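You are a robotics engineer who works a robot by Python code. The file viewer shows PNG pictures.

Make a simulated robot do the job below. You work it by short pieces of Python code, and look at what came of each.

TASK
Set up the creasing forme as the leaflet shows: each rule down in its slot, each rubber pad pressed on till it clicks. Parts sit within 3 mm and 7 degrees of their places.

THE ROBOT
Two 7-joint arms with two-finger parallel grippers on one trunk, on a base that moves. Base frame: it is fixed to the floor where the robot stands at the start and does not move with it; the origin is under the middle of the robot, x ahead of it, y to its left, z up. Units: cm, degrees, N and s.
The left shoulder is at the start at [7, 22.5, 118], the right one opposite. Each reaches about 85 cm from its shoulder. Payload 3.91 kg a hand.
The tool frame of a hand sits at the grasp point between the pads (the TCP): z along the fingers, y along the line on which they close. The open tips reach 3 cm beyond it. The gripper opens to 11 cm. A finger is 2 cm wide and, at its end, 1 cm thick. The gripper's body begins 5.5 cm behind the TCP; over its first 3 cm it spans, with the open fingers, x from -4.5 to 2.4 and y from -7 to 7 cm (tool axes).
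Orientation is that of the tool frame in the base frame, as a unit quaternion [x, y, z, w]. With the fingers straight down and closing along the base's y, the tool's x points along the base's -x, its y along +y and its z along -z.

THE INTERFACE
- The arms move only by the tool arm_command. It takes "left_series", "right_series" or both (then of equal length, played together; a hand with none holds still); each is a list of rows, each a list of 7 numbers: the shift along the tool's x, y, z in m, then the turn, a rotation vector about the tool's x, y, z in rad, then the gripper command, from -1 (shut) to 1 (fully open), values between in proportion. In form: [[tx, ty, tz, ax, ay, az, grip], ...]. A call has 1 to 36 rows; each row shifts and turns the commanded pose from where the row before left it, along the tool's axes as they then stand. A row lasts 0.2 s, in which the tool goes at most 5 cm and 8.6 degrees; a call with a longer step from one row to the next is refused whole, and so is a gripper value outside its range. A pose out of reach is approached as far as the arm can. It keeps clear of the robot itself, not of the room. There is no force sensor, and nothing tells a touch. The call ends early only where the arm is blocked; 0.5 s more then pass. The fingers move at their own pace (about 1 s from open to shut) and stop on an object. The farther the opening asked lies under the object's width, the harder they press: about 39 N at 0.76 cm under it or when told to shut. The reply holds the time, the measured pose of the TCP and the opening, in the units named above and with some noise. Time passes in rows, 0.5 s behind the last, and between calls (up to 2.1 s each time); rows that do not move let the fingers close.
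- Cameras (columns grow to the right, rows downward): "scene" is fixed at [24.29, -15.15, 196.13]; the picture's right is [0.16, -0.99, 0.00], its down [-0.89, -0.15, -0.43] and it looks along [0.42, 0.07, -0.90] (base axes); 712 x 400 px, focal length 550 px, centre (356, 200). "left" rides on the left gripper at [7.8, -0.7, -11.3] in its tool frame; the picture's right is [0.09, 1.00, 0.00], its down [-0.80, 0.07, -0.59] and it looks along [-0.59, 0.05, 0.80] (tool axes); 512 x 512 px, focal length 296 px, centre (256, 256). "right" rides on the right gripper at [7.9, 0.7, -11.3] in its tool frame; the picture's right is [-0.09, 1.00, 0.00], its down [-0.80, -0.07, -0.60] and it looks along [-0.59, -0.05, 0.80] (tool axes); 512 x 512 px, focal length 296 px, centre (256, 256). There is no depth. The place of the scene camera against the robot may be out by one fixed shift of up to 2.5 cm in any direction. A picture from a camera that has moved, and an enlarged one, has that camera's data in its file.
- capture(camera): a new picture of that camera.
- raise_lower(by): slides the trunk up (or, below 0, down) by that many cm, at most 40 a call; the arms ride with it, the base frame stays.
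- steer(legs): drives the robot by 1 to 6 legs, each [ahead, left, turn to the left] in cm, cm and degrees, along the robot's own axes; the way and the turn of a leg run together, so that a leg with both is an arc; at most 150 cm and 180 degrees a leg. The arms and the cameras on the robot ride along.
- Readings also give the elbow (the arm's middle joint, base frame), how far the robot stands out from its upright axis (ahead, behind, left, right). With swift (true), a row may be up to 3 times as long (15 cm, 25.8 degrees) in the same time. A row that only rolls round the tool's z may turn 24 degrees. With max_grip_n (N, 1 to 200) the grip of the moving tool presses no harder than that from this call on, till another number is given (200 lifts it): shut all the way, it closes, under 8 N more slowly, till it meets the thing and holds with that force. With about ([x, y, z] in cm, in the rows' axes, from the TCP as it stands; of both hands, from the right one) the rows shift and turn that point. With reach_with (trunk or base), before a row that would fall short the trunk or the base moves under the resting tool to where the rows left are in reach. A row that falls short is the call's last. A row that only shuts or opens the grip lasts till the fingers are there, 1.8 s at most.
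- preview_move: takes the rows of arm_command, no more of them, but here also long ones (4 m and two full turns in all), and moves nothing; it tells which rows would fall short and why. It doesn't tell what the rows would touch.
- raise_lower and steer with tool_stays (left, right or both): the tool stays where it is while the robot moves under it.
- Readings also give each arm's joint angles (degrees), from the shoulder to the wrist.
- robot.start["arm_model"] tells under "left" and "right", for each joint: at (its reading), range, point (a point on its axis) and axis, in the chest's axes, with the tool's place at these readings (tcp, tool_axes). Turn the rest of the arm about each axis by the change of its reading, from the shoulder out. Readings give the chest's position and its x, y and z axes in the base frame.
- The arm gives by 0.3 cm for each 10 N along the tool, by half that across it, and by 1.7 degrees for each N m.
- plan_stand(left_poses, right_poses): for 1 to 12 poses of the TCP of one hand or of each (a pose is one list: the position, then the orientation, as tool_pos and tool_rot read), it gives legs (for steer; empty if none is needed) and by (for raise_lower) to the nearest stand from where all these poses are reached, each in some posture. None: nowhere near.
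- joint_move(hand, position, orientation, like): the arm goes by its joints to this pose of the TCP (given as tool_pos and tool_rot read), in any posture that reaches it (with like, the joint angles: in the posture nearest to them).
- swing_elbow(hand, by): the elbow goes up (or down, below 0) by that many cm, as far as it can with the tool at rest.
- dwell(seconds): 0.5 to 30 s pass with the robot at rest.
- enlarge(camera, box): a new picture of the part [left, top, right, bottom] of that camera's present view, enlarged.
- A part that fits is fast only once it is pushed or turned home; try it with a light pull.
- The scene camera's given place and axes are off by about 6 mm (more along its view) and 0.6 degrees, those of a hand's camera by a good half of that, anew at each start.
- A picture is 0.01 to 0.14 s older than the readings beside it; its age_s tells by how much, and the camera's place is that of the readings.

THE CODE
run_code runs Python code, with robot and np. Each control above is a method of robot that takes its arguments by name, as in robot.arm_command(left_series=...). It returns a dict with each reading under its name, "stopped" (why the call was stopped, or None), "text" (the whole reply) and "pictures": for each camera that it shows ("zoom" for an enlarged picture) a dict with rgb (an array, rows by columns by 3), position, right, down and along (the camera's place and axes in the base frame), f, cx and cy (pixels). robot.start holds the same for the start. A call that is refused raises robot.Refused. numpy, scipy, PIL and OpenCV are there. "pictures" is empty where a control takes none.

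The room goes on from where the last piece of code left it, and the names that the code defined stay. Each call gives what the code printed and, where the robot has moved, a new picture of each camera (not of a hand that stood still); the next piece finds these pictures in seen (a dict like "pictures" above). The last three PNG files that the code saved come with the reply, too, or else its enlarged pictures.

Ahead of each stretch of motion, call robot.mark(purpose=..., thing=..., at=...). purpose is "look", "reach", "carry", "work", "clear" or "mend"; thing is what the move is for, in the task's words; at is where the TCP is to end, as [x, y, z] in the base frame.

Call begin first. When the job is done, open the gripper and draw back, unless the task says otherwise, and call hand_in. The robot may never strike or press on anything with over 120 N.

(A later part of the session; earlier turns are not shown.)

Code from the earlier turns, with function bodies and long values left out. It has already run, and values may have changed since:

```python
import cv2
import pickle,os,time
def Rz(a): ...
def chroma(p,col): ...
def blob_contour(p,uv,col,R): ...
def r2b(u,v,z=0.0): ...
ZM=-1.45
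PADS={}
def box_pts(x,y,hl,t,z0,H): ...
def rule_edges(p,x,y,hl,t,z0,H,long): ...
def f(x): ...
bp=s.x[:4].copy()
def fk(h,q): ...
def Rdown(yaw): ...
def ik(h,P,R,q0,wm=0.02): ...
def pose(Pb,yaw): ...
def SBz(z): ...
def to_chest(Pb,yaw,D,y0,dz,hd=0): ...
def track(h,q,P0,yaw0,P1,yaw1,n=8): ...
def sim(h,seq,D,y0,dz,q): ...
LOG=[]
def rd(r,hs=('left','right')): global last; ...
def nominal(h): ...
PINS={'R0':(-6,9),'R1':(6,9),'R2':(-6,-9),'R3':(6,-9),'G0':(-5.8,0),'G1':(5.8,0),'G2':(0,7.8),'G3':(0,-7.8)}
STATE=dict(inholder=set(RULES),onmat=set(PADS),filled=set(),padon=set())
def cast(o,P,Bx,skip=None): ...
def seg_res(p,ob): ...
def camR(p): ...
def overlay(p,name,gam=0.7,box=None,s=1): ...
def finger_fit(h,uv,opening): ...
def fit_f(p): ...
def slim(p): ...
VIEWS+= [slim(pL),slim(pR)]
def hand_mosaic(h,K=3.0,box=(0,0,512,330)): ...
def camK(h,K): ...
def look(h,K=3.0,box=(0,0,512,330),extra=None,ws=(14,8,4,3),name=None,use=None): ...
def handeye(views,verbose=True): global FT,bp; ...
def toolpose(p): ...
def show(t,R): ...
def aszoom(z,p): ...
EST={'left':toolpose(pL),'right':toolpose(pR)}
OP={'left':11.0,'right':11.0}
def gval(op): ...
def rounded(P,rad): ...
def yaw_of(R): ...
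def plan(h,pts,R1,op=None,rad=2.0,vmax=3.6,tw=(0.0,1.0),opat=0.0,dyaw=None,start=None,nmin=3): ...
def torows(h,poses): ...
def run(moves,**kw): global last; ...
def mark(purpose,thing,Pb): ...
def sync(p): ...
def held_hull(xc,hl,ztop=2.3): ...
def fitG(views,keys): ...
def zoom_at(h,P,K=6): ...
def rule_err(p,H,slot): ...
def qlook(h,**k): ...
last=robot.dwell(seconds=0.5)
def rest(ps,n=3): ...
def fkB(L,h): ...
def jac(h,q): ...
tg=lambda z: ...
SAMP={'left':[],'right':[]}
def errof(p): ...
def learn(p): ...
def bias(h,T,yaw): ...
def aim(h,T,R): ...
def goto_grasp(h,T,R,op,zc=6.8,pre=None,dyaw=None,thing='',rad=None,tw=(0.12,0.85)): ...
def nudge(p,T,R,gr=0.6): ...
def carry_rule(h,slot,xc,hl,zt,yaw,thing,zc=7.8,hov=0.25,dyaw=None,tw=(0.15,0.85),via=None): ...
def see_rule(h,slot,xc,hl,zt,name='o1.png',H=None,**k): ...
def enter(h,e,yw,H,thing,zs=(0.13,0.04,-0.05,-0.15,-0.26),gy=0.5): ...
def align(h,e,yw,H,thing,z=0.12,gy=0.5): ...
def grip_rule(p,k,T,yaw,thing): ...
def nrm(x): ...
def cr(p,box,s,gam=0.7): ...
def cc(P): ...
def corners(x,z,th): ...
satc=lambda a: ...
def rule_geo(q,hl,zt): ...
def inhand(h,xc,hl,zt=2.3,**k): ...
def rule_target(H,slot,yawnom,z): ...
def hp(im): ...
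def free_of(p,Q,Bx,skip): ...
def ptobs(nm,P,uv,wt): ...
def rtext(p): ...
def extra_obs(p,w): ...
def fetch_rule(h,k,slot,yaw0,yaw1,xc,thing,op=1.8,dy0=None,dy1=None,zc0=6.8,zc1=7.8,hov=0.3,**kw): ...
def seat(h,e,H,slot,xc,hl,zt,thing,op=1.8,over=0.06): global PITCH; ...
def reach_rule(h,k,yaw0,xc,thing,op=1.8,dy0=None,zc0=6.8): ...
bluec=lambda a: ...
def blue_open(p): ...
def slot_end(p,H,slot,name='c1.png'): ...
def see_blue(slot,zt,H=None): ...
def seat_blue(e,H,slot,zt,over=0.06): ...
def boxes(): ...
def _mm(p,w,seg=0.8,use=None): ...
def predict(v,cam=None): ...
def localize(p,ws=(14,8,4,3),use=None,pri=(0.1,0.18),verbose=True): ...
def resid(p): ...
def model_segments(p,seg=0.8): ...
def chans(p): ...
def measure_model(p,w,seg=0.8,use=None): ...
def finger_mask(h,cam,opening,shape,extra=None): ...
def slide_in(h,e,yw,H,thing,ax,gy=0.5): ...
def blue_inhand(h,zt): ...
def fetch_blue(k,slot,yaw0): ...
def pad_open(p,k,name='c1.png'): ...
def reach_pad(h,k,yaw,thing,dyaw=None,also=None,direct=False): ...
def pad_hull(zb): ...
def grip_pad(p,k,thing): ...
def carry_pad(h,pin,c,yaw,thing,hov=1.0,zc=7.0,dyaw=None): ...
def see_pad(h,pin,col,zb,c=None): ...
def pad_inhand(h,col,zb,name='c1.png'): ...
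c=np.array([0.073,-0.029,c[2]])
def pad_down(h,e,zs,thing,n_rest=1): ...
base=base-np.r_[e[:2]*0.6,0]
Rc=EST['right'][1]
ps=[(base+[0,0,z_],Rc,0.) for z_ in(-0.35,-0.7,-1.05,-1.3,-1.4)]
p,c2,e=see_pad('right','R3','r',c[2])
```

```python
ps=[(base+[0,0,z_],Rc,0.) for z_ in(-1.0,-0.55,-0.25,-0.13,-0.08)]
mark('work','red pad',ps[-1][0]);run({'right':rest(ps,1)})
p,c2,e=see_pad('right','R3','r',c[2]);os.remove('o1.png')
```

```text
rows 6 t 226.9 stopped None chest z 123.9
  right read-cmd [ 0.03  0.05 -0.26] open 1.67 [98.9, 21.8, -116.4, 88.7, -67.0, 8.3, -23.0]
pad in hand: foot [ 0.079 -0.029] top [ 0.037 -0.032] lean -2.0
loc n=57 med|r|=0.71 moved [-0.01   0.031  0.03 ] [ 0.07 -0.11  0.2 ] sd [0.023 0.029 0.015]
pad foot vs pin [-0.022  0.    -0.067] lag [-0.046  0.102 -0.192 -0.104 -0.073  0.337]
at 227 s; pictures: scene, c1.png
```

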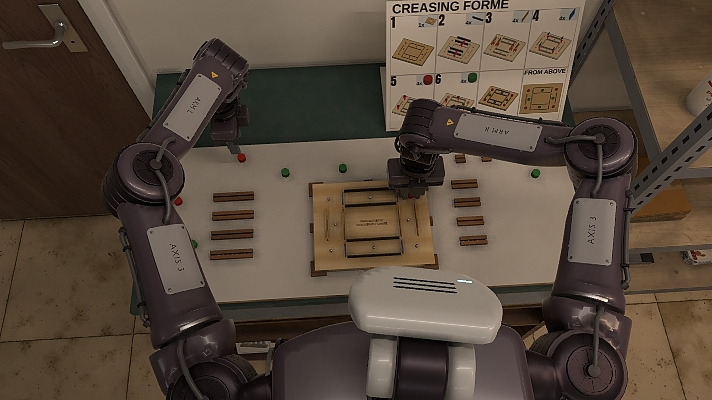

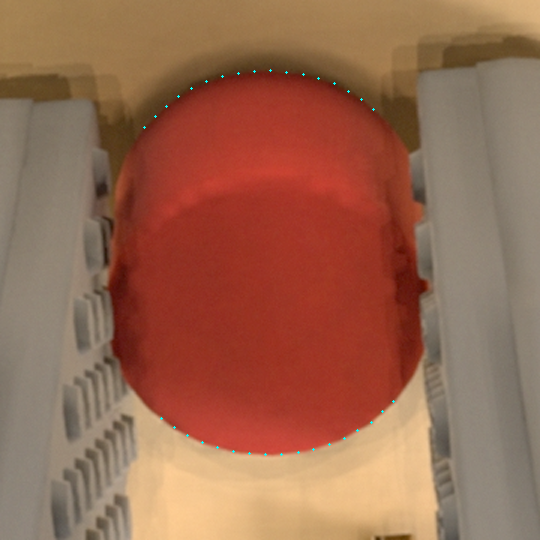

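```python
import inspect
mark('work','red rubber pad',base+[0,0,0.02])
r=run({'right':rest([(base+[0,0,0.02],Rc,0.)],2)})
p,c_,e=see_pad('right','R3','r',zb=c[2]);print(c_,c)
```

```text
rows 3 t 227.6 stopped None chest z 123.91
  right read-cmd [ 0.03  0.05 -0.36] open 1.67 [98.9, 21.8, -116.4, 88.8, -67.0, 8.2, -23.0]
pad in hand: foot [ 0.079 -0.029] top [ 0.037 -0.032] lean -2.0
loc n=58 med|r|=0.79 moved [-0.016  0.024  0.026] [ 0.08 -0.09  0.18] sd [0.023 0.029 0.015]
pad foot vs pin [-0.024 -0.004 -0.07 ] lag [-0.05   0.098 -0.296 -0.111 -0.109  0.317]
[ 0.05790842 -0.03095291  3.23558014] [ 0.073      -0.029       3.23558014]
at 228 s; pictures: scene, c1.png, o1.png
```

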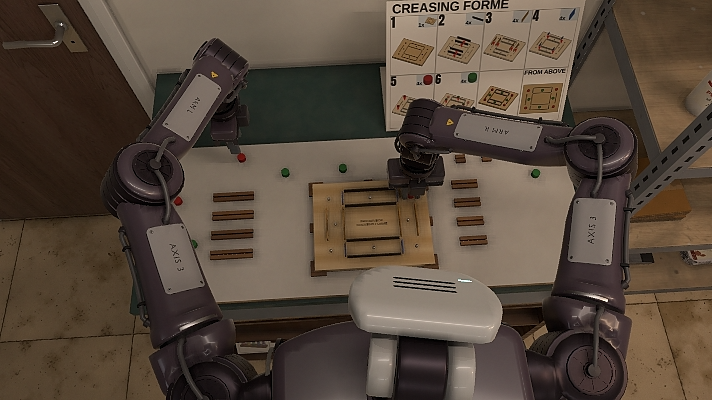

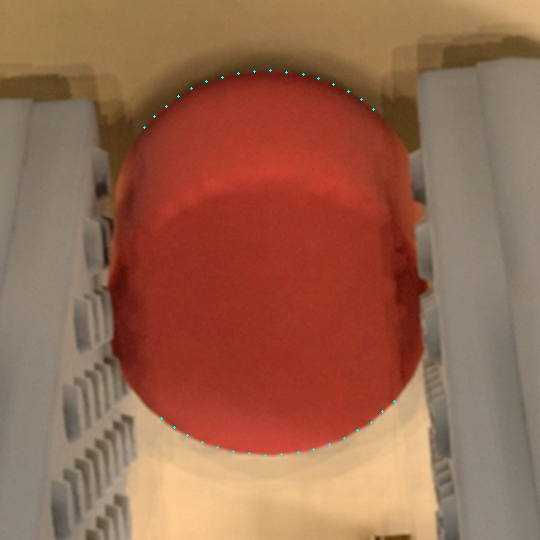

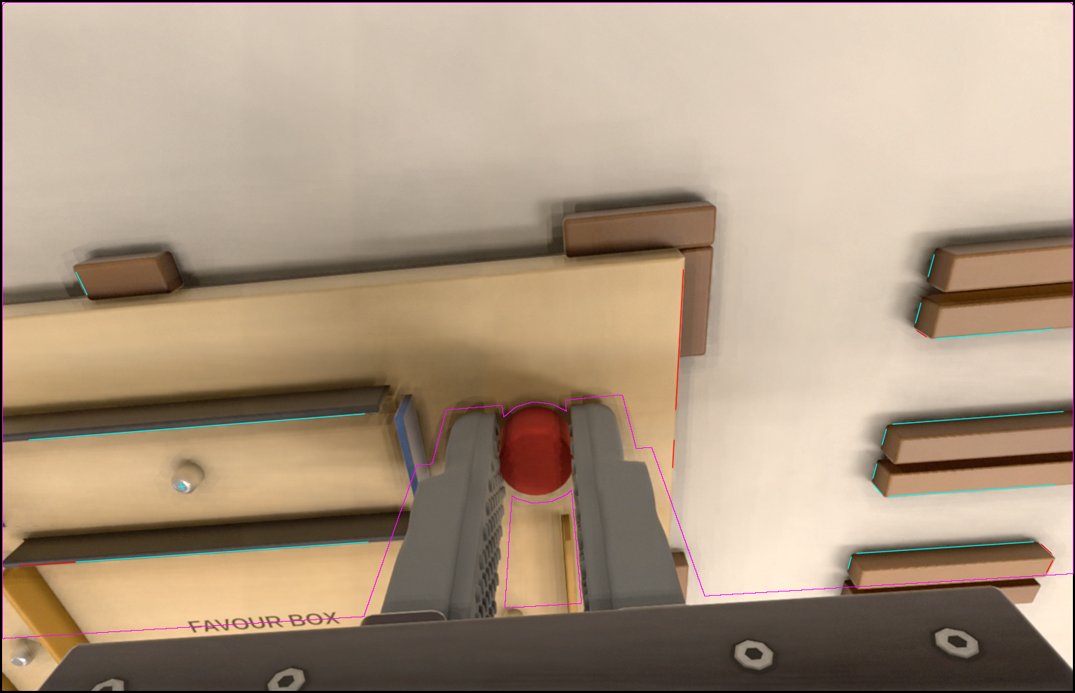

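```python
for L in LOG[-14:]:
    tb=Rz(-bp[3])@(np.array(L['right_tool_pos'])-bp[:3]) if 'right_tool_pos' in L else None
    print(L['time_s'],None if tb is None else tb.round(3),L.get('right_opening'),L['chest position'][2])
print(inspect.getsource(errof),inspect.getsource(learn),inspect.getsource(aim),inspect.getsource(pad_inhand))
print(bias)
```

```text
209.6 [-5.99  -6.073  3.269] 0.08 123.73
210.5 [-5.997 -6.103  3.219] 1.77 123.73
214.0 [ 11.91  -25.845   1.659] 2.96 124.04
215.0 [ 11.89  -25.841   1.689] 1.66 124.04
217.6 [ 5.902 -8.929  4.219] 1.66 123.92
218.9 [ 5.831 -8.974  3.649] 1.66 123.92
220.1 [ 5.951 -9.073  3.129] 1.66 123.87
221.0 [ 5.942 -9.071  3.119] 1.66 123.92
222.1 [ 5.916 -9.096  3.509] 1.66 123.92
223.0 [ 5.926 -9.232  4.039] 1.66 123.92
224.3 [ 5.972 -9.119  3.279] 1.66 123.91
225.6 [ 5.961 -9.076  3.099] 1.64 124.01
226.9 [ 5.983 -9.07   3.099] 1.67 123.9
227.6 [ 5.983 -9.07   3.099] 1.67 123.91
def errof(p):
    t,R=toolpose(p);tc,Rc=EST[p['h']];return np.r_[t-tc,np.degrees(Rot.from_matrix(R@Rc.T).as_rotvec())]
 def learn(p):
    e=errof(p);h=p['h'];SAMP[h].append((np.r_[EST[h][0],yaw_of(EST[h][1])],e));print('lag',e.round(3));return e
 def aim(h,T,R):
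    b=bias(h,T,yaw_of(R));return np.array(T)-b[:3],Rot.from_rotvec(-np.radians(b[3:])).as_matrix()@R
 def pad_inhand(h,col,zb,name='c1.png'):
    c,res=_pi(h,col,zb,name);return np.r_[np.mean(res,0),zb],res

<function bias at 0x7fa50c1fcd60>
at 228 s; pictures: none, as the robot has not moved
```

```python
for h in ['right','left']:
    print(h)
    for a,e in SAMP[h]: print(a.round(1),e.round(3))
print(bias('right',base,180))
```

```text
right
[ -5.  -20.    3.1  90. ] [-0.008  0.027  0.015  0.159  0.275  0.004]
[ -1.5   9.6   5.  180. ] [-0.078 -0.047 -0.177  0.226  0.067  0.075]
[ -1.5   9.6   5.2 180. ] [-0.039 -0.146 -0.172  0.126  0.011 -0.004]
[ -0.5 -20.    2.9  90. ] [-0.001  0.023 -0.076 -0.014 -0.021  0.164]
[ -1.4   6.1   4.8 180. ] [ 0.026 -0.101 -0.108  0.079 -0.014  0.025]
[  4.  -20.    3.   89.9] [ 0.033  0.041 -0.112  0.066 -0.321 -0.023]
[ -1.5  -5.9   4.7 180. ] [-0.078 -0.025 -0.098  0.315  0.159 -0.1  ]
[  8.5 -20.    3.   90. ] [-0.001  0.048 -0.16  -0.402 -0.185 -0.04 ]
[  -1.5   -9.6    4.8 -180. ] [-0.023  0.118 -0.088  0.048  0.212 -0.247]
[ 15.  -21.5   3.   90. ] [ 0.063  0.027 -0.225 -0.019 -0.289 -0.044]
[   6.     6.1    4.9 -180. ] [-0.002  0.03  -0.211  0.027  0.274 -0.358]
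[ 15.  -27.5   3.1  90. ] [-0.093  0.023 -0.16   0.021 -0.112  0.346]
[  -5.9    6.1    4.9 -180. ] [-0.084  0.045 -0.123  0.102 -0.201 -0.135]
[ 15.  -33.5   3.1  89.8] [ 0.076  0.026 -0.103 -0.158  0.065  0.148]
[   5.9   -6.     4.9 -179.8] [-0.059  0.021 -0.241  0.068  0.148  0.098]
[ 15.  -39.5   3.  -90.1] [ 0.158 -0.062 -0.132 -0.289  0.329 -0.053]
[  -6.    -6.     4.9 -179.9] [-0.052  0.096 -0.11  -0.074  0.117  0.093]
[ 11.9 -25.8   1.9 180. ] [-0.064 -0.085 -0.201 -0.089  0.117  0.221]
[   6.    -9.1    4.4 -180. ] [-0.067  0.131 -0.205 -0.013 -0.08   0.201]
left
[ -7.6  -1.5   4.6 -90. ] [0. 0. 0. 0. 0. 0.]
[ -7.6  -1.5   4.3 -90. ] [ 0.011 -0.011  0.056  0.04   0.07  -0.28 ]
[ -7.6  -1.5   4.6 -90. ] [ 0.06  -0.011  0.023 -0.4    0.35  -0.2  ]
[ -7.6  -1.5   5.  -90. ] [ 0.028  0.082  0.006 -0.3    0.2   -0.41 ]
[ -5.   28.5   4.6 -90. ] [ 0.115  0.097 -0.074 -0.13   0.12  -0.2  ]
[ -5.   28.5   3.  -90. ] [ 0.075  0.07  -0.074 -0.13   0.27  -0.1  ]
[ -0.6  28.4   3.1 -89.8] [ 0.238  0.091 -0.176 -0.187  0.29  -0.362]
[ -4.   -1.5   4.7 -89.8] [-0.016  0.007  0.023 -0.108  0.21  -0.26 ]
[  3.9  28.4   3.2 -89.8] [ 0.165  0.061 -0.172 -0.096  0.102 -0.363]
[  4.   -1.5   4.7 -89.7] [ 0.174  0.097 -0.05  -0.479 -0.34  -0.27 ]
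[  3.8  -1.6   4.6 -89.7] [ 0.049  0.073 -0.028 -0.501 -0.332 -0.293]
[  8.3  28.4   3.2 -89.7] [ 0.182  0.027 -0.096 -0.277 -0.2   -0.348]
[  7.5  -1.6   4.8 -89.7] [-0.02  -0.018 -0.058 -0.22  -0.333 -0.25 ]
[-0.04854525  0.03905173 -0.18133815  0.0289007   0.08546698  0.01617668]
at 228 s; pictures: none, as the robot has not moved
```

```python
r=run({'right':rest([(base+[0,0,0.10],Rc,0.)],1)})
p,c_,e=see_pad('right','R3','r',zb=c[2])
```

```text
rows 2 t 228.1 stopped None chest z 123.91
  right read-cmd [ 0.03  0.05 -0.42] open 1.67 [98.9, 21.9, -116.4, 88.8, -67.1, 8.2, -22.9]
pad in hand: foot [ 0.079 -0.03 ] top [ 0.037 -0.033] lean -2.0
loc n=57 med|r|=0.55 moved [-0.008  0.017  0.024] [ 0.1  -0.09  0.14] sd [0.023 0.03  0.015]
pad foot vs pin [-0.019 -0.01  -0.054] lag [-0.045  0.091 -0.359 -0.093 -0.119  0.28 ]
at 228 s; pictures: scene, c1.png, o1.png
```

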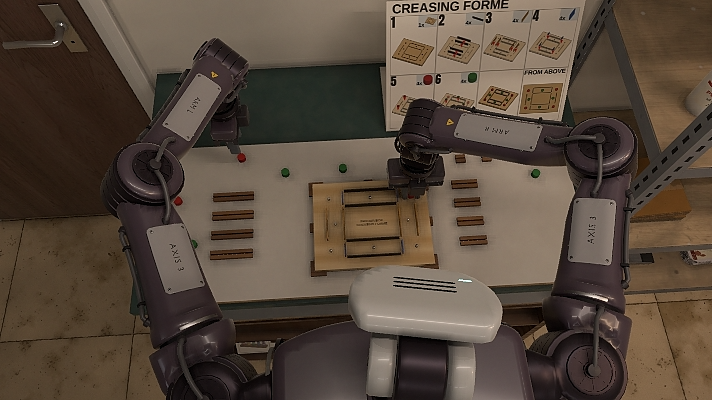

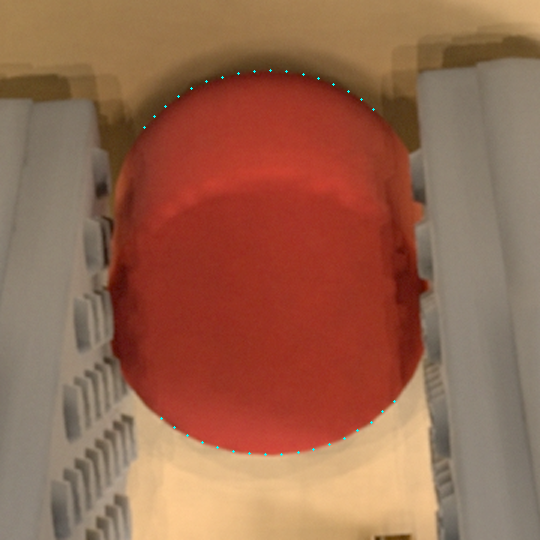

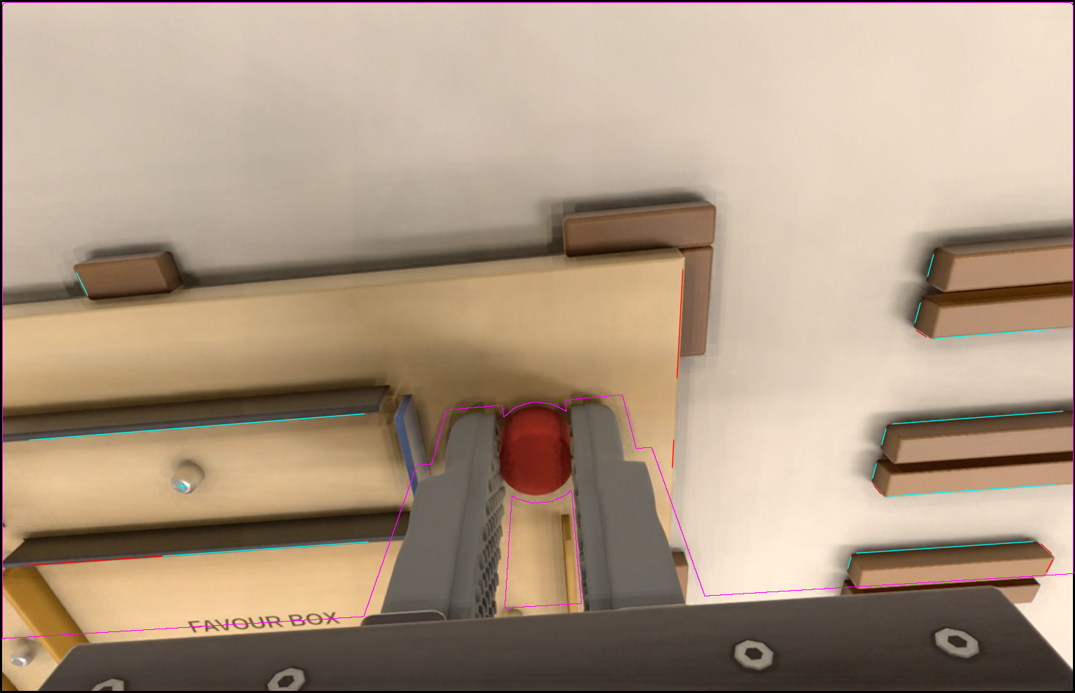

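```python
mark('clear','red rubber pad',base)
run({'right':[EST['right']+(2.5,)]})
STATE['padon'].add('R3')
t0=EST['right'][0]
Tw=np.r_[PADS['g3'],7.5]
psr=plan('right',[[t0[0],t0[1],7.5],Tw],Rdown(180),op=3.0,rad=[(2.3,5)],opat=0.2)
print(robot.preview_move(right_series=torows('right',psr))['text'][:200],len(psr))
p,c=reach_pad('left','r2',-90,'red rubber pad',also={'right':psr},direct=True)
```

```text
rows 1 t 228.9 stopped None chest z 123.91
  right read-cmd [ 0.07  0.05 -0.06] open 2.48 [99.1, 21.8, -116.3, 88.6, -67.3, 8.4, -23.0]
every row is in reach 14
rows 14 t 232.7 stopped None chest z 124.06
  left read-cmd [ 0.23 -0.19 -0.13] open 3.01 [93.7, 21.6, -125.8, 47.4, -65.5, 25.4, 29.8]
  right read-cmd [ 0.17 -0.05 -0.16] open 2.98 [110.0, 48.8, -129.9, 77.2, -68.4, 17.7, -62.4]
loc n=44 med|r|=0.35 moved [-0.016 -0.049 -0.056] [-0.04 -0.01  0.02] sd [0.027 0.026 0.014]
[18.25  28.26   1.762] yaw -90.00 tilt(z-axis xy) [-0.43 -0.22] want [18.18151527 28.51007484  1.77      ]
lag [ 0.242 -0.207 -0.137 -0.473  0.277 -0.356]
pad r2 at [18.171 28.513] r 0.889 model [18.182 28.51 ] n 39 med 0.30 tool frame [ 0.265 -0.055  3.212]
at 233 s; pictures: scene, right, left, o1.png, c1.png
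```

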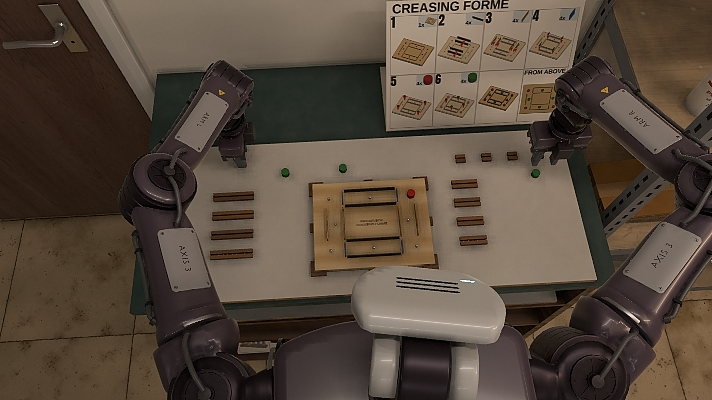

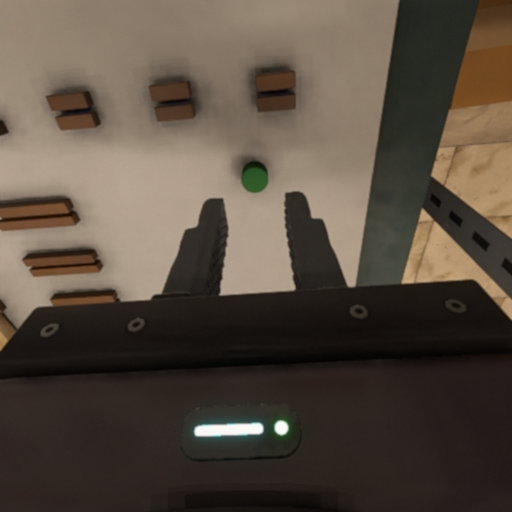

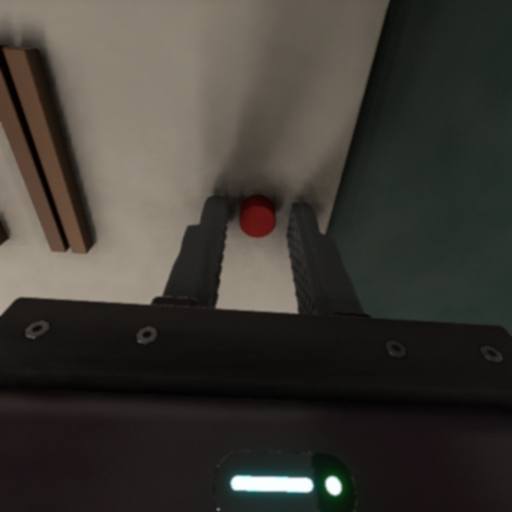

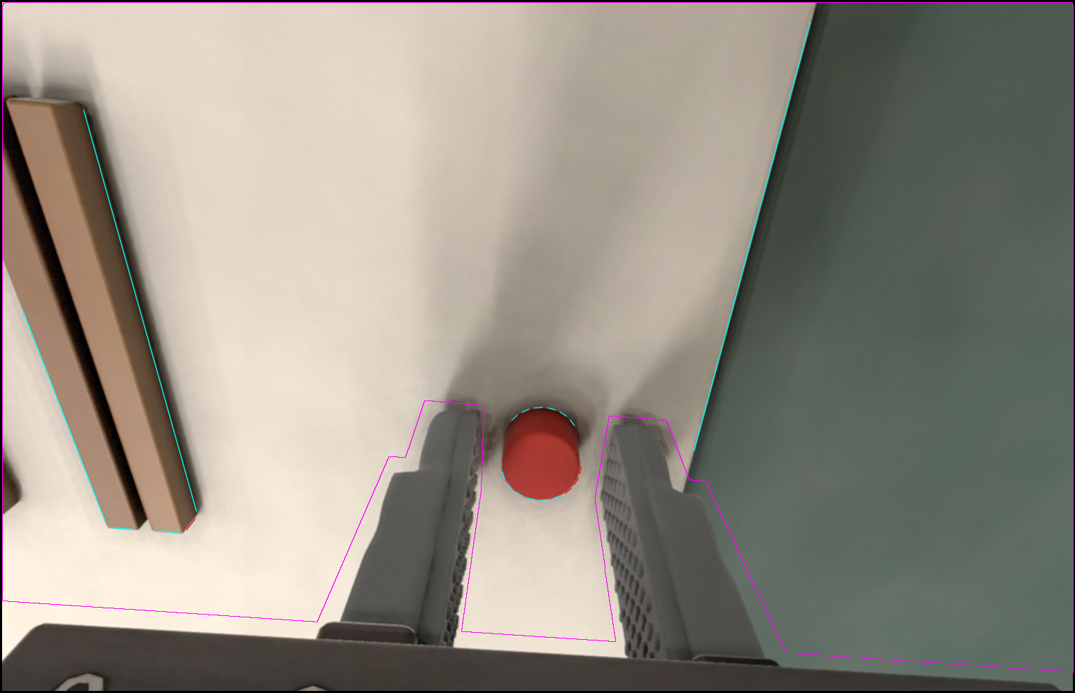

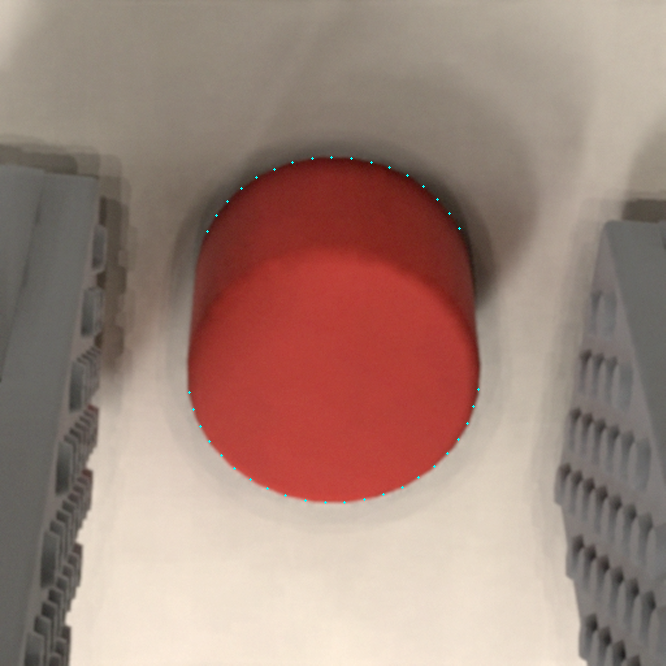

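```python
def grip_pad(p,k,thing,off=None):
    h=p['h'];t,R=toolpose(p);ps=[];tc,Rc_=EST[h]
    if off is not None and np.hypot(*off[:2])>0.16:
        d=R@np.r_[off[:2],0];d[2]=0;tc=tc+d;ps.append((tc,Rc_,OP[h]))
    ps.append((tc,Rc_,0.0))
    mark('reach',thing,t);run({h:ps});assert 1.4<last[h+'_opening']<1.9
    STATE['onmat'].discard(k);q=look(h,extra=pad_hull(3.2));t,R=toolpose(q);zb=t[2]-ZM+(0.03 if h=='right' else 0);print('gripped at',show(t,R),'zb',round(zb,3))
    return pad_inhand(h,k[0],zb,'c0.png')[0]
print(c)
cL=grip_pad(p,'r2','red rubber pad',off=np.array([0.265,-0.055]));print(cL)
```

```text
[18.17132232 28.51267543]
rows 2 t 233.6 stopped None chest z 124.06
  left read-cmd [ 0.23 -0.09 -0.15] open 1.65 [93.8, 21.9, -125.9, 47.7, -65.7, 25.0, 29.7]
loc n=32 med|r|=0.21 moved [-0.027 -0.053 -0.053] [-0.11  0.06 -0.02] sd [0.03  0.038 0.014]
gripped at [18.154 28.62   1.757] yaw -89.93 tilt(z-axis xy) [-0.44  0.27] zb 3.207
pad in hand: foot [-0.119  0.001] top [-0.126 -0.002] lean -0.3
[-1.22347620e-01 -3.95283571e-04  3.20669678e+00]
at 234 s; pictures: scene, left, c0.png
```

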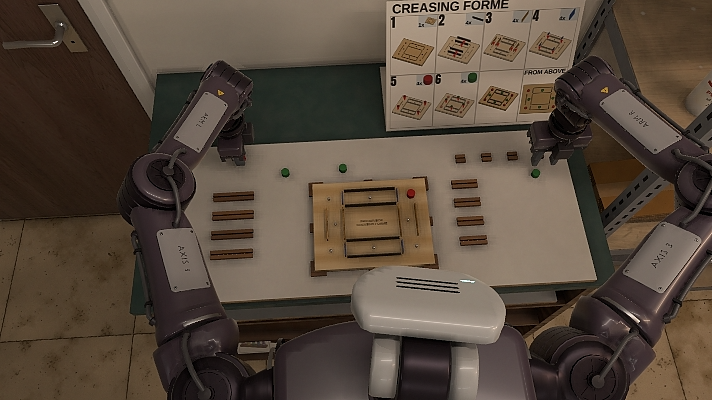

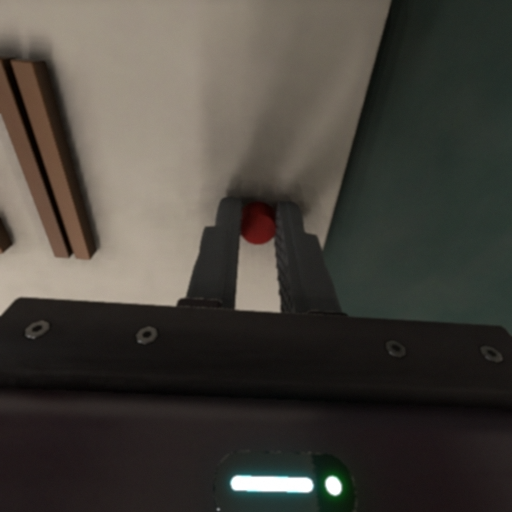

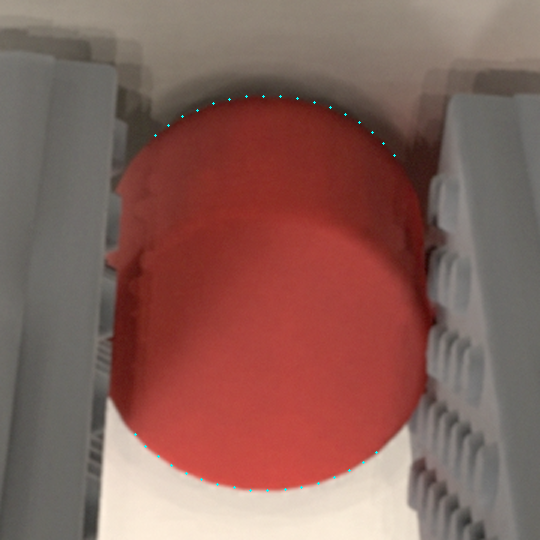

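```python
carry_pad('left','R1',cL,-180,'red rubber pad',dyaw=-90)
p,cL2,e=see_pad('left','R1','r',zb=cL[2]);print(show(*toolpose(p)),cL2);learn(p)
```

```text
rows 30 t 240.3 stopped None chest z 124.05
  left read-cmd [ 0.23 -0.09 -0.07] open 1.65 [105.1, 16.6, -124.1, 88.5, -60.8, 14.8, -19.3]
pad in hand: foot [-0.117 -0.005] top [-0.12  -0.002] lean -0.1
loc n=75 med|r|=0.59 moved [-0.082  0.096 -0.03 ] [-0.15 -0.13 -0.11] sd [0.014 0.011 0.009]
pad foot vs pin [1.00e-03 5.60e-02 1.05e+00] lag [ 0.089  0.054 -0.014 -0.104 -0.21  -0.569]
[6.11  9.041 4.257] yaw 179.71 tilt(z-axis xy) [0.17 0.18] [-0.11884214 -0.00365603  3.20669678]
lag [ 0.089  0.054 -0.014 -0.104 -0.21  -0.569]
at 240 s; pictures: scene, left, c1.png, o1.png
```

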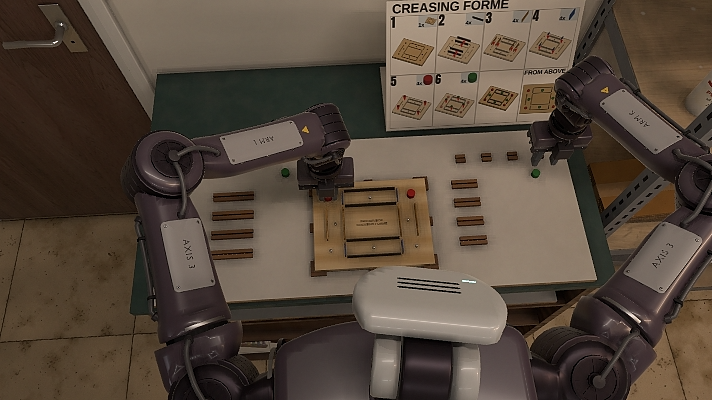

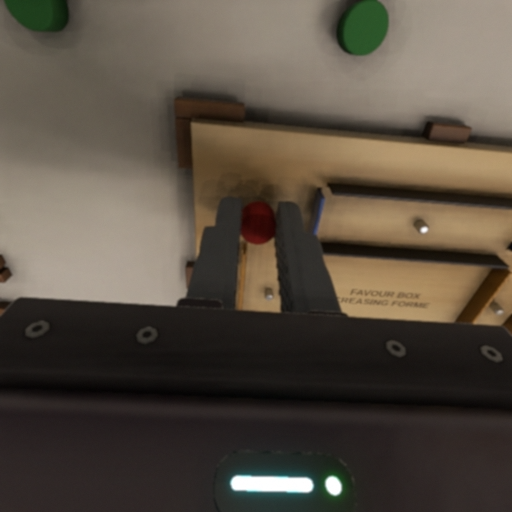

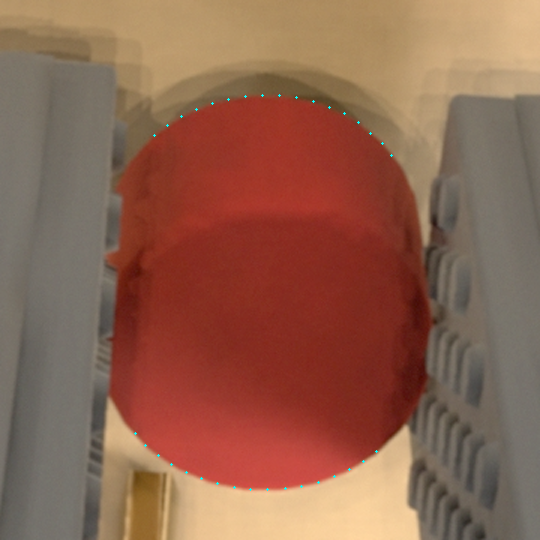

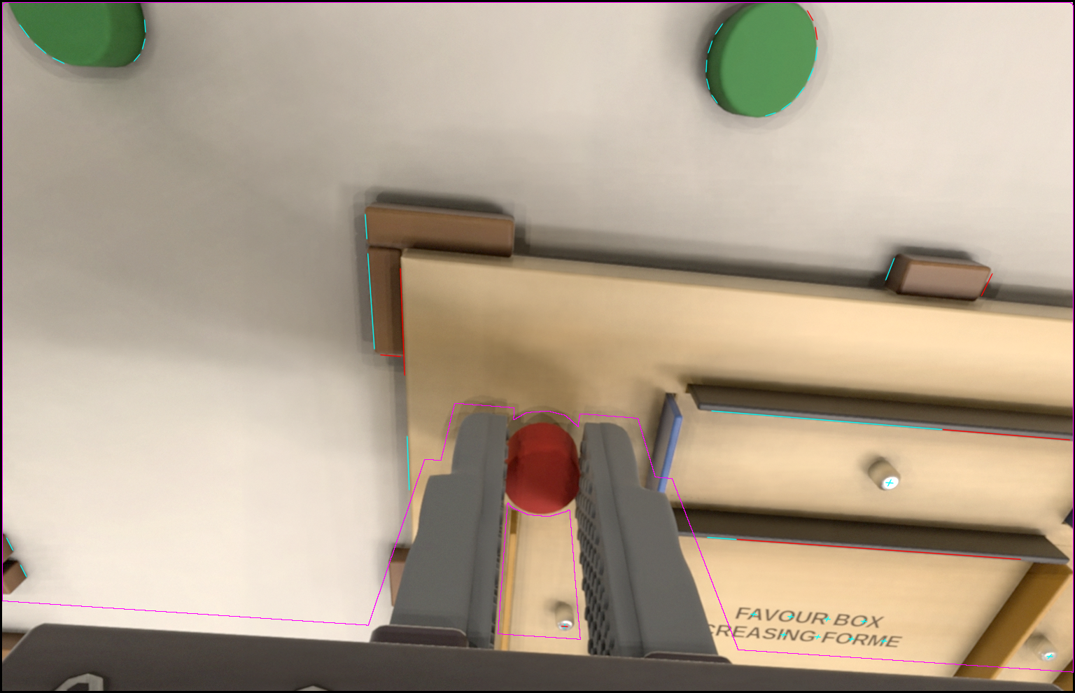

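```python
base=pad_down('left',e,[0.8,0.5,0.2],'red rubber pad');Rc=EST['left'][1]
p,_,e=see_pad('left','R1','r',zb=cL[2])
```

```text
rows 4 t 241.2 stopped None chest z 124.05
  left read-cmd [ 0.07  0.01 -0.01] open 1.65 [104.1, 16.4, -124.4, 88.1, -60.1, 13.9, -19.2]
pad in hand: foot [-0.118 -0.008] top [-0.123 -0.   ] lean -0.2
loc n=59 med|r|=0.92 moved [-0.021  0.024 -0.038] [-0.08 -0.   -0.04] sd [0.019 0.023 0.01 ]
pad foot vs pin [ 0.005 -0.026  0.211] lag [ 0.091  0.023 -0.003 -0.026 -0.297 -0.574]
at 241 s; pictures: scene, left, c1.png, o1.png
```

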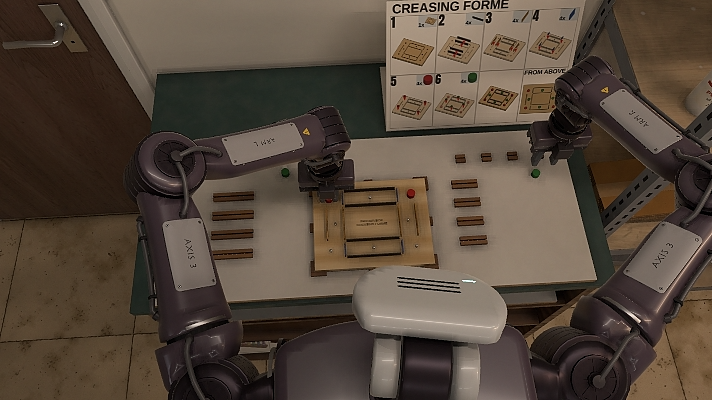

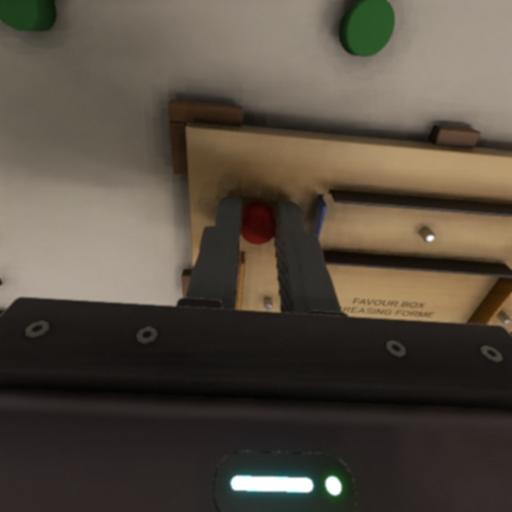

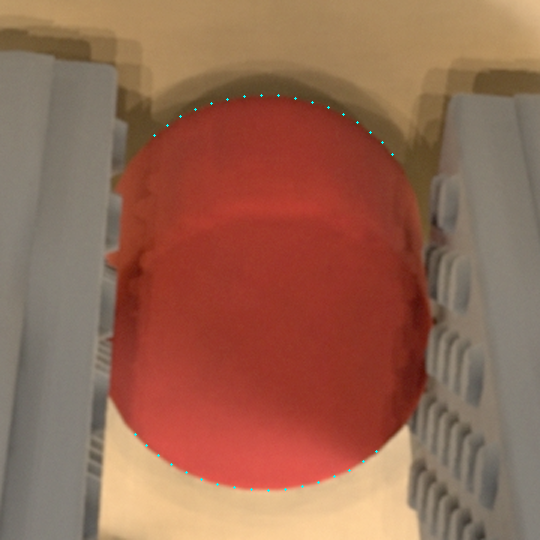

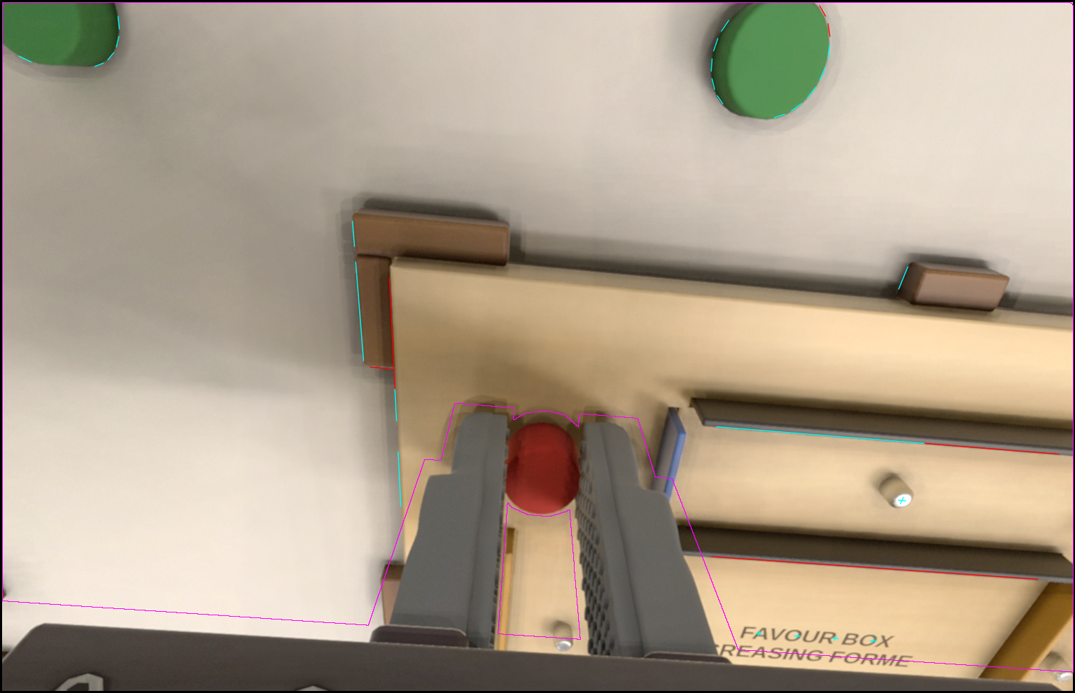

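```python
def press_pull(h,pin,col,zb,thing,seat=0.0,pull=0.22,depth=1.3):
    mark('work',thing,base)
    ps=[(base+[0,0,seat+z],Rc,0.) for z in [-0.3,-0.85,-depth,-depth,-depth,-0.7,-0.15,pull,pull]]
    r=run({h:ps});assert not r['stopped']
    return see_pad(h,pin,col,zb=zb)
p,_,e=press_pull('left','R1','r',cL[2],'red rubber pad')
```

```text
rows 9 t 243.2 stopped None chest z 124.1
  left read-cmd [ 0.2  -0.04 -0.22] open 1.65 [103.8, 16.5, -124.1, 87.9, -60.3, 14.0, -19.5]
pad in hand: foot [-0.126 -0.003] top [-0.134  0.001] lean -0.4
loc n=55 med|r|=0.78 moved [-0.074  0.022  0.002] [-0.03  0.05  0.05] sd [0.02  0.022 0.01 ]
pad foot vs pin [-0.007 -0.013  0.077] lag [ 0.103  0.04  -0.158 -0.051 -0.037 -0.443]
at 243 s; pictures: scene, c1.png, o1.png
```

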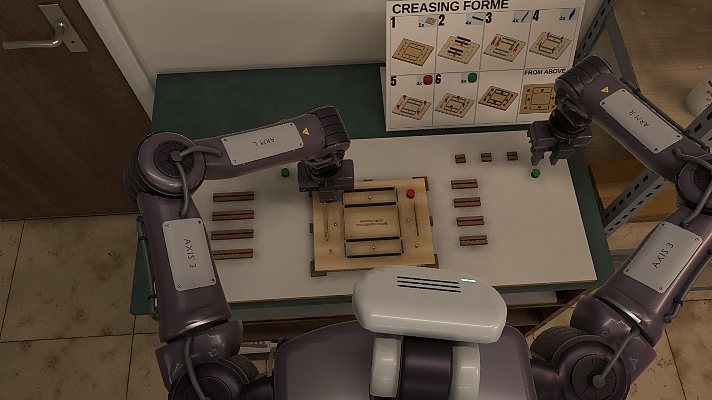

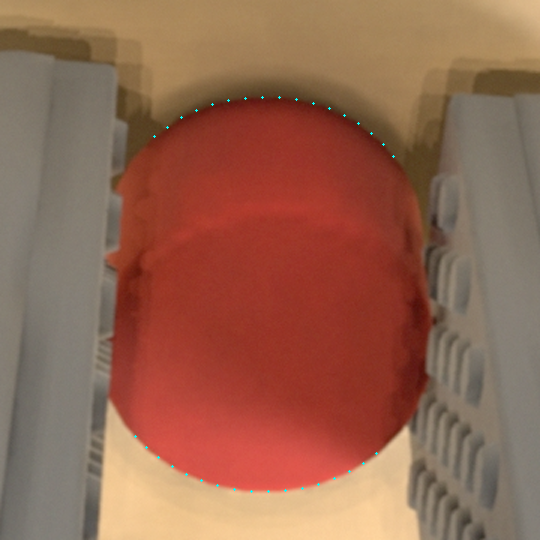

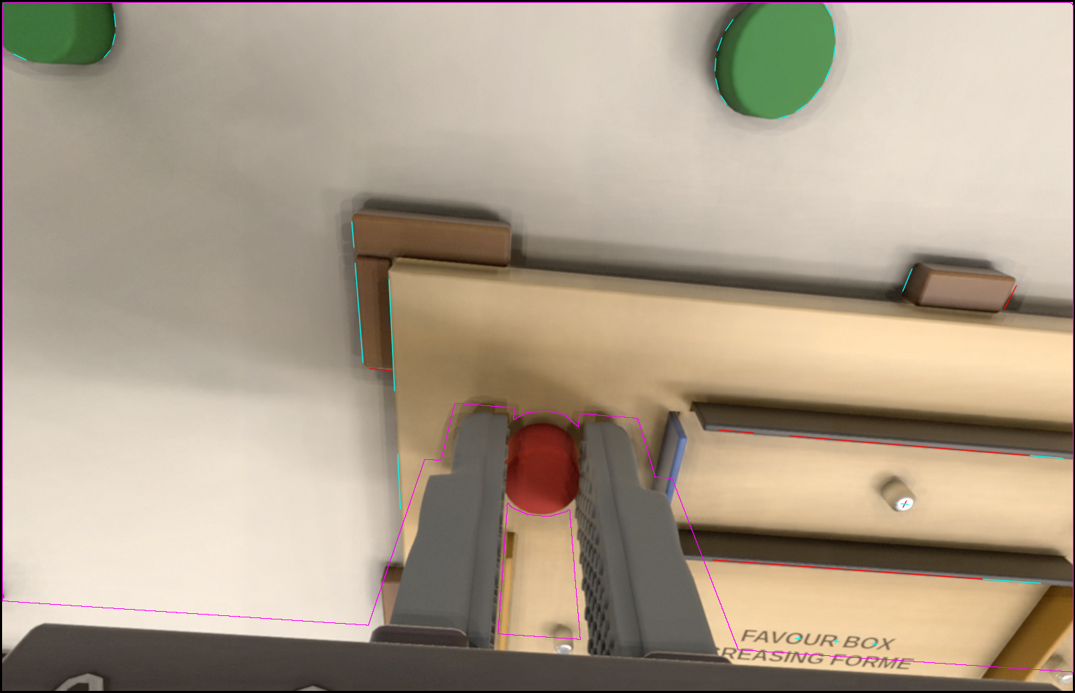

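```python
r=run({'left':rest([(base+[0,0,0.38],Rc,0.)],1)})
p,_,e=see_pad('left','R1','r',zb=cL[2])
```

```text
rows 2 t 243.7 stopped None chest z 124.12
  left read-cmd [ 0.05  0.09 -0.25] open 1.65 [104.0, 16.4, -124.1, 88.0, -60.6, 14.0, -19.5]
pad in hand: foot [-0.124 -0.002] top [-0.132  0.001] lean -0.4
loc n=44 med|r|=0.81 moved [-0.034 -0.018 -0.021] [ 0.13 -0.23  0.08] sd [0.022 0.024 0.011]
pad foot vs pin [-0.031  0.027  0.172] lag [ 0.073  0.065 -0.222  0.237 -0.116 -0.413]
at 244 s; pictures: scene, c1.png, o1.png
```

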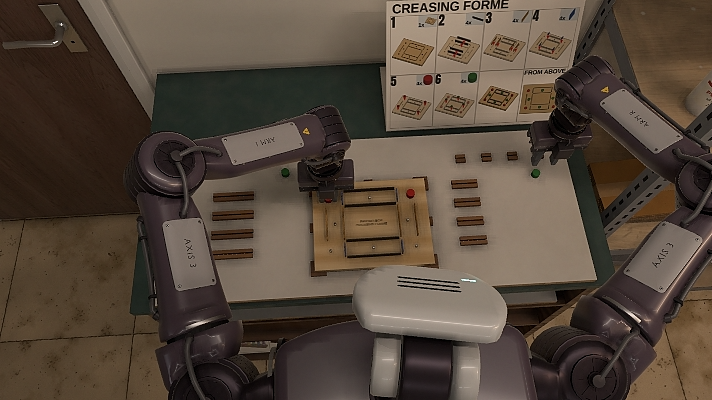

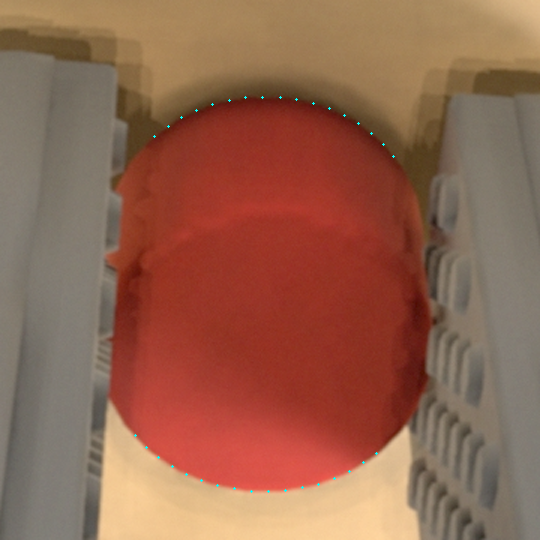

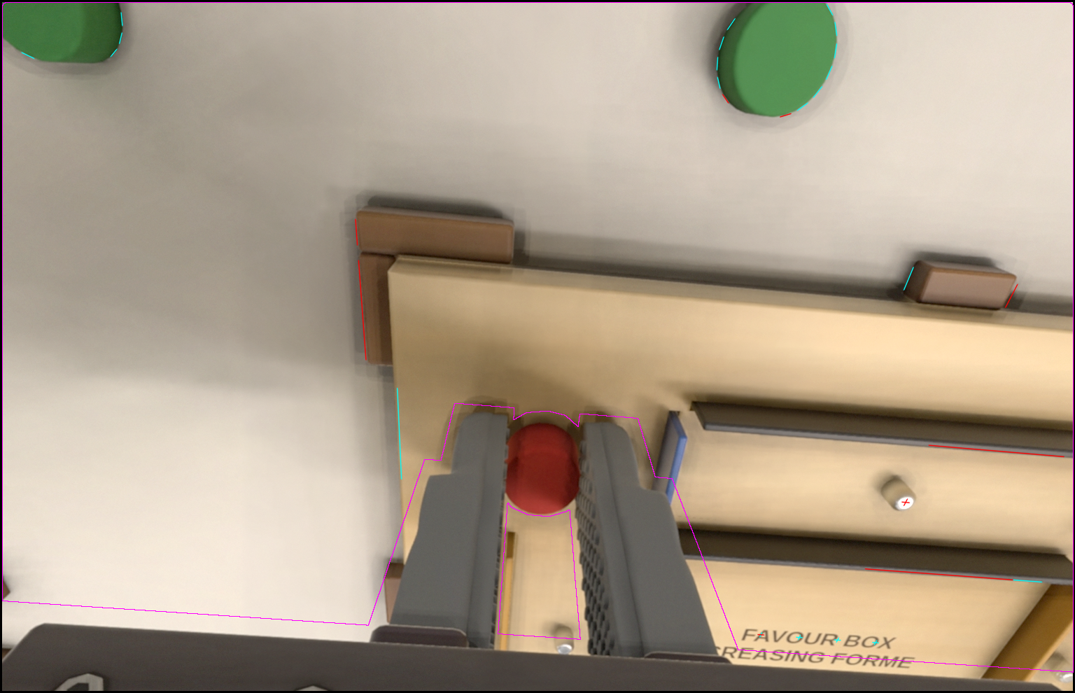

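```python
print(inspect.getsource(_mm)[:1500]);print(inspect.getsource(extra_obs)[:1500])
def tab(v):
    d={}
    for o in v['ob']: d.setdefault(o[0],[]).append(o[3])
    return {k:(len(x),np.mean(x,0).round(1)) for k,x in d.items()}
for v in VIEWS[-3:]:
    print({k:x for k,x in tab(v).items() if k[:3] in('pin','tex')}, list(v.keys())[:20])
```

```text
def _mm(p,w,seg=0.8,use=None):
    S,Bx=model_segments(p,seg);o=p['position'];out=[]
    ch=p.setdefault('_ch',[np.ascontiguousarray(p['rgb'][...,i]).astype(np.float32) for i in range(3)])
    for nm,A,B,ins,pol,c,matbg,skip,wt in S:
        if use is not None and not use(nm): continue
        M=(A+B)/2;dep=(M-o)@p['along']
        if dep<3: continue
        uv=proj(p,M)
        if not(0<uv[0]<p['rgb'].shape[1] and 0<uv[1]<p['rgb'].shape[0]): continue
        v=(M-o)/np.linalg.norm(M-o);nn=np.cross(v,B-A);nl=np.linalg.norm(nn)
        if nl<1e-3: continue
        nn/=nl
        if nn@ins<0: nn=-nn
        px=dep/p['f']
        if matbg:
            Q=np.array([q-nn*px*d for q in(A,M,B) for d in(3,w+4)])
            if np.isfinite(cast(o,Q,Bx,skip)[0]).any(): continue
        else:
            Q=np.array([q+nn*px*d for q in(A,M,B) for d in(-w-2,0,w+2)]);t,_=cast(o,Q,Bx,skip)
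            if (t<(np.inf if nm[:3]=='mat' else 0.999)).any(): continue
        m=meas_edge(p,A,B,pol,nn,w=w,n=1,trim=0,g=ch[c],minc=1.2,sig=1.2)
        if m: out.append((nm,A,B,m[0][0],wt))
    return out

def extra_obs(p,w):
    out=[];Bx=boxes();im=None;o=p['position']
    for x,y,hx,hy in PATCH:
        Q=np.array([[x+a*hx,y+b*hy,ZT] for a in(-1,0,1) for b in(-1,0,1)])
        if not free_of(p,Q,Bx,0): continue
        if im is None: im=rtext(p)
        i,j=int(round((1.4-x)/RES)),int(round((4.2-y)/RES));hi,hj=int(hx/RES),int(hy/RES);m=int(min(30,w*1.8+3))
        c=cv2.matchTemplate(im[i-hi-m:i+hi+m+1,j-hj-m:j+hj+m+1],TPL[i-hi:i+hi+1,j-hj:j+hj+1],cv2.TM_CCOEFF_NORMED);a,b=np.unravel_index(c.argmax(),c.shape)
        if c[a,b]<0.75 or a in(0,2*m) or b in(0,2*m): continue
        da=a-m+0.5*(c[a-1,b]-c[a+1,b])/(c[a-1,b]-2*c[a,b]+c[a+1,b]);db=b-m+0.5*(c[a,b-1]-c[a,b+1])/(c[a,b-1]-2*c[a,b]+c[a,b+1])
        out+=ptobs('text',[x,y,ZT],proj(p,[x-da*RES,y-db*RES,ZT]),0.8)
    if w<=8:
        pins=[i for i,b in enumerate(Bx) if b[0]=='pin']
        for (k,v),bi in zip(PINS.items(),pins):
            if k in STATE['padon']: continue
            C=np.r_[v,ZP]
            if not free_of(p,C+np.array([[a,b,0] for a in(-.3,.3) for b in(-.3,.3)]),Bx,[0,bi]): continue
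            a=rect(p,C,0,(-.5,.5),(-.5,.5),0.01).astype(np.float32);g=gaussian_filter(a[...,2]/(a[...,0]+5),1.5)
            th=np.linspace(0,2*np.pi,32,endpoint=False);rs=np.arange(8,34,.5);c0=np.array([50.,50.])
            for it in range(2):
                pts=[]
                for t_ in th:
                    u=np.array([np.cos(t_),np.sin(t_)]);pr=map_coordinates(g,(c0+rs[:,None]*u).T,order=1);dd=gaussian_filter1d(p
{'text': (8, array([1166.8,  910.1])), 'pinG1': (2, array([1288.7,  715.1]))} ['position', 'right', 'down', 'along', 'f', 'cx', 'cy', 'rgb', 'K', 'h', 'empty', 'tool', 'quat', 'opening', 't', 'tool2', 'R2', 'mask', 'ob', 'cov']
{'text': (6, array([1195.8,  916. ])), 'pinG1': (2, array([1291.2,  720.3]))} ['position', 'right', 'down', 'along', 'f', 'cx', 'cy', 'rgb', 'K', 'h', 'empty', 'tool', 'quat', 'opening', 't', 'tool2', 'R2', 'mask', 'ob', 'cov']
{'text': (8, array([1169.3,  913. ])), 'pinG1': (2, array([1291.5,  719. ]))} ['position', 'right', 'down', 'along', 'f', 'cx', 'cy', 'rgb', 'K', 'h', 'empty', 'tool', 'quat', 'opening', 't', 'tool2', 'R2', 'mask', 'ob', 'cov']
at 244 s; pictures: none, as the robot has not moved
```

```python
onb=lambda nm: nm[:2] in('B.','tk','tb','tc','pi','te') or nm[0]=='s'
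def board_loc(v,pri=(0.3,0.3)):
    q=dict(v);q.pop('ob',None)
    return localize(q,ws=(10,6,4,3),use=onb,pri=pri)
for v in VIEWS[-3:]:
    q=board_loc(v);t,R=toolpose(q);print(sorted(set(o[0] for o in q['ob'])),'foot',(t+R@cL2-np.r_[PINS['R1'],0]).round(3))
a,b=[cv2.cvtColor(np.asarray(v['rgb']).astype(np.uint8),cv2.COLOR_RGB2GRAY).astype(np.float32) for v in VIEWS[-2:]]
for nm,(x,y) in dict(corner=(565,385),pin=(1290,718),text=(1150,912),rule=(1010,590),bracketR=(725,330),bracketL=(520,315),stop=(1320,385),g2=(1100,150),g1=(150,70)).items():
    T=a[y-22:y+22,x-22:x+22];S=b[y-34:y+34,x-34:x+34];m=cv2.matchTemplate(S,T,cv2.TM_CCOEFF_NORMED);i,j=np.unravel_index(m.argmax(),m.shape);print(nm,j-12,i-12,round(float(m.max()),3))
```

```text
loc n=37 med|r|=0.67 moved [0.034 0.024 0.04 ] [ 0.03 -0.01 -0.07] sd [0.035 0.046 0.026]
['B.3', 'pinG1', 'text', 'tk2', 'tk3'] foot [ 0.041 -0.001  0.251]
loc n=37 med|r|=0.94 moved [0.066 0.01  0.034] [-0.02 -0.02 -0.24] sd [0.034 0.046 0.026]
['B.3', 'pinG1', 'text', 'tk2', 'tk3'] foot [ 0.071 -0.001  0.111]
loc n=38 med|r|=1.26 moved [ 0.084 -0.041 -0.05 ] [-0.17  0.12 -0.41] sd [0.035 0.047 0.025]
['B.3', 'pinG1', 'text', 'tk2', 'tk3'] foot [ 0.056 -0.02   0.123]
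corner 0 -2 0.961
pin 0 -1 0.991
text 1 -1 0.981
rule 0 -1 0.996
bracketR 4 -4 0.991
bracketL 6 -4 0.978
stop 2 -4 0.994
g2 2 -3 0.991
g1 10 -2 0.991
at 244 s; pictures: none, as the robot has not moved
```

```python
r=run({'left':rest([(base+[0,0,0.1],Rc,0.),(base+[0,0,-0.12],Rc,0.)],1)})
p,_,e=see_pad('left','R1','r',zb=cL[2])
q=board_loc(p);t,R=toolpose(q);print('board only foot',(t+R@cL2-np.r_[PINS['R1'],0]).round(3))
```

```text
rows 3 t 244.4 stopped None chest z 124.09
  left read-cmd [ 0.15 -0.03  0.17] open 1.65 [103.6, 16.4, -124.2, 87.4, -60.3, 14.2, -19.9]
pad in hand: foot [-0.122 -0.003] top [-0.131  0.001] lean -0.4
loc n=55 med|r|=0.80 moved [-0.059  0.03  -0.003] [ 0.06 -0.02  0.11] sd [0.017 0.022 0.01 ]
pad foot vs pin [-0.013  0.029  0.089] lag [ 0.104  0.088  0.194 -0.148  0.144 -0.424]
loc n=38 med|r|=0.87 moved [ 0.077 -0.032  0.031] [ 0.02 -0.11 -0.38] sd [0.034 0.046 0.027]
board only foot [0.077 0.002 0.12 ]
at 244 s; pictures: scene, c1.png, o1.png
```

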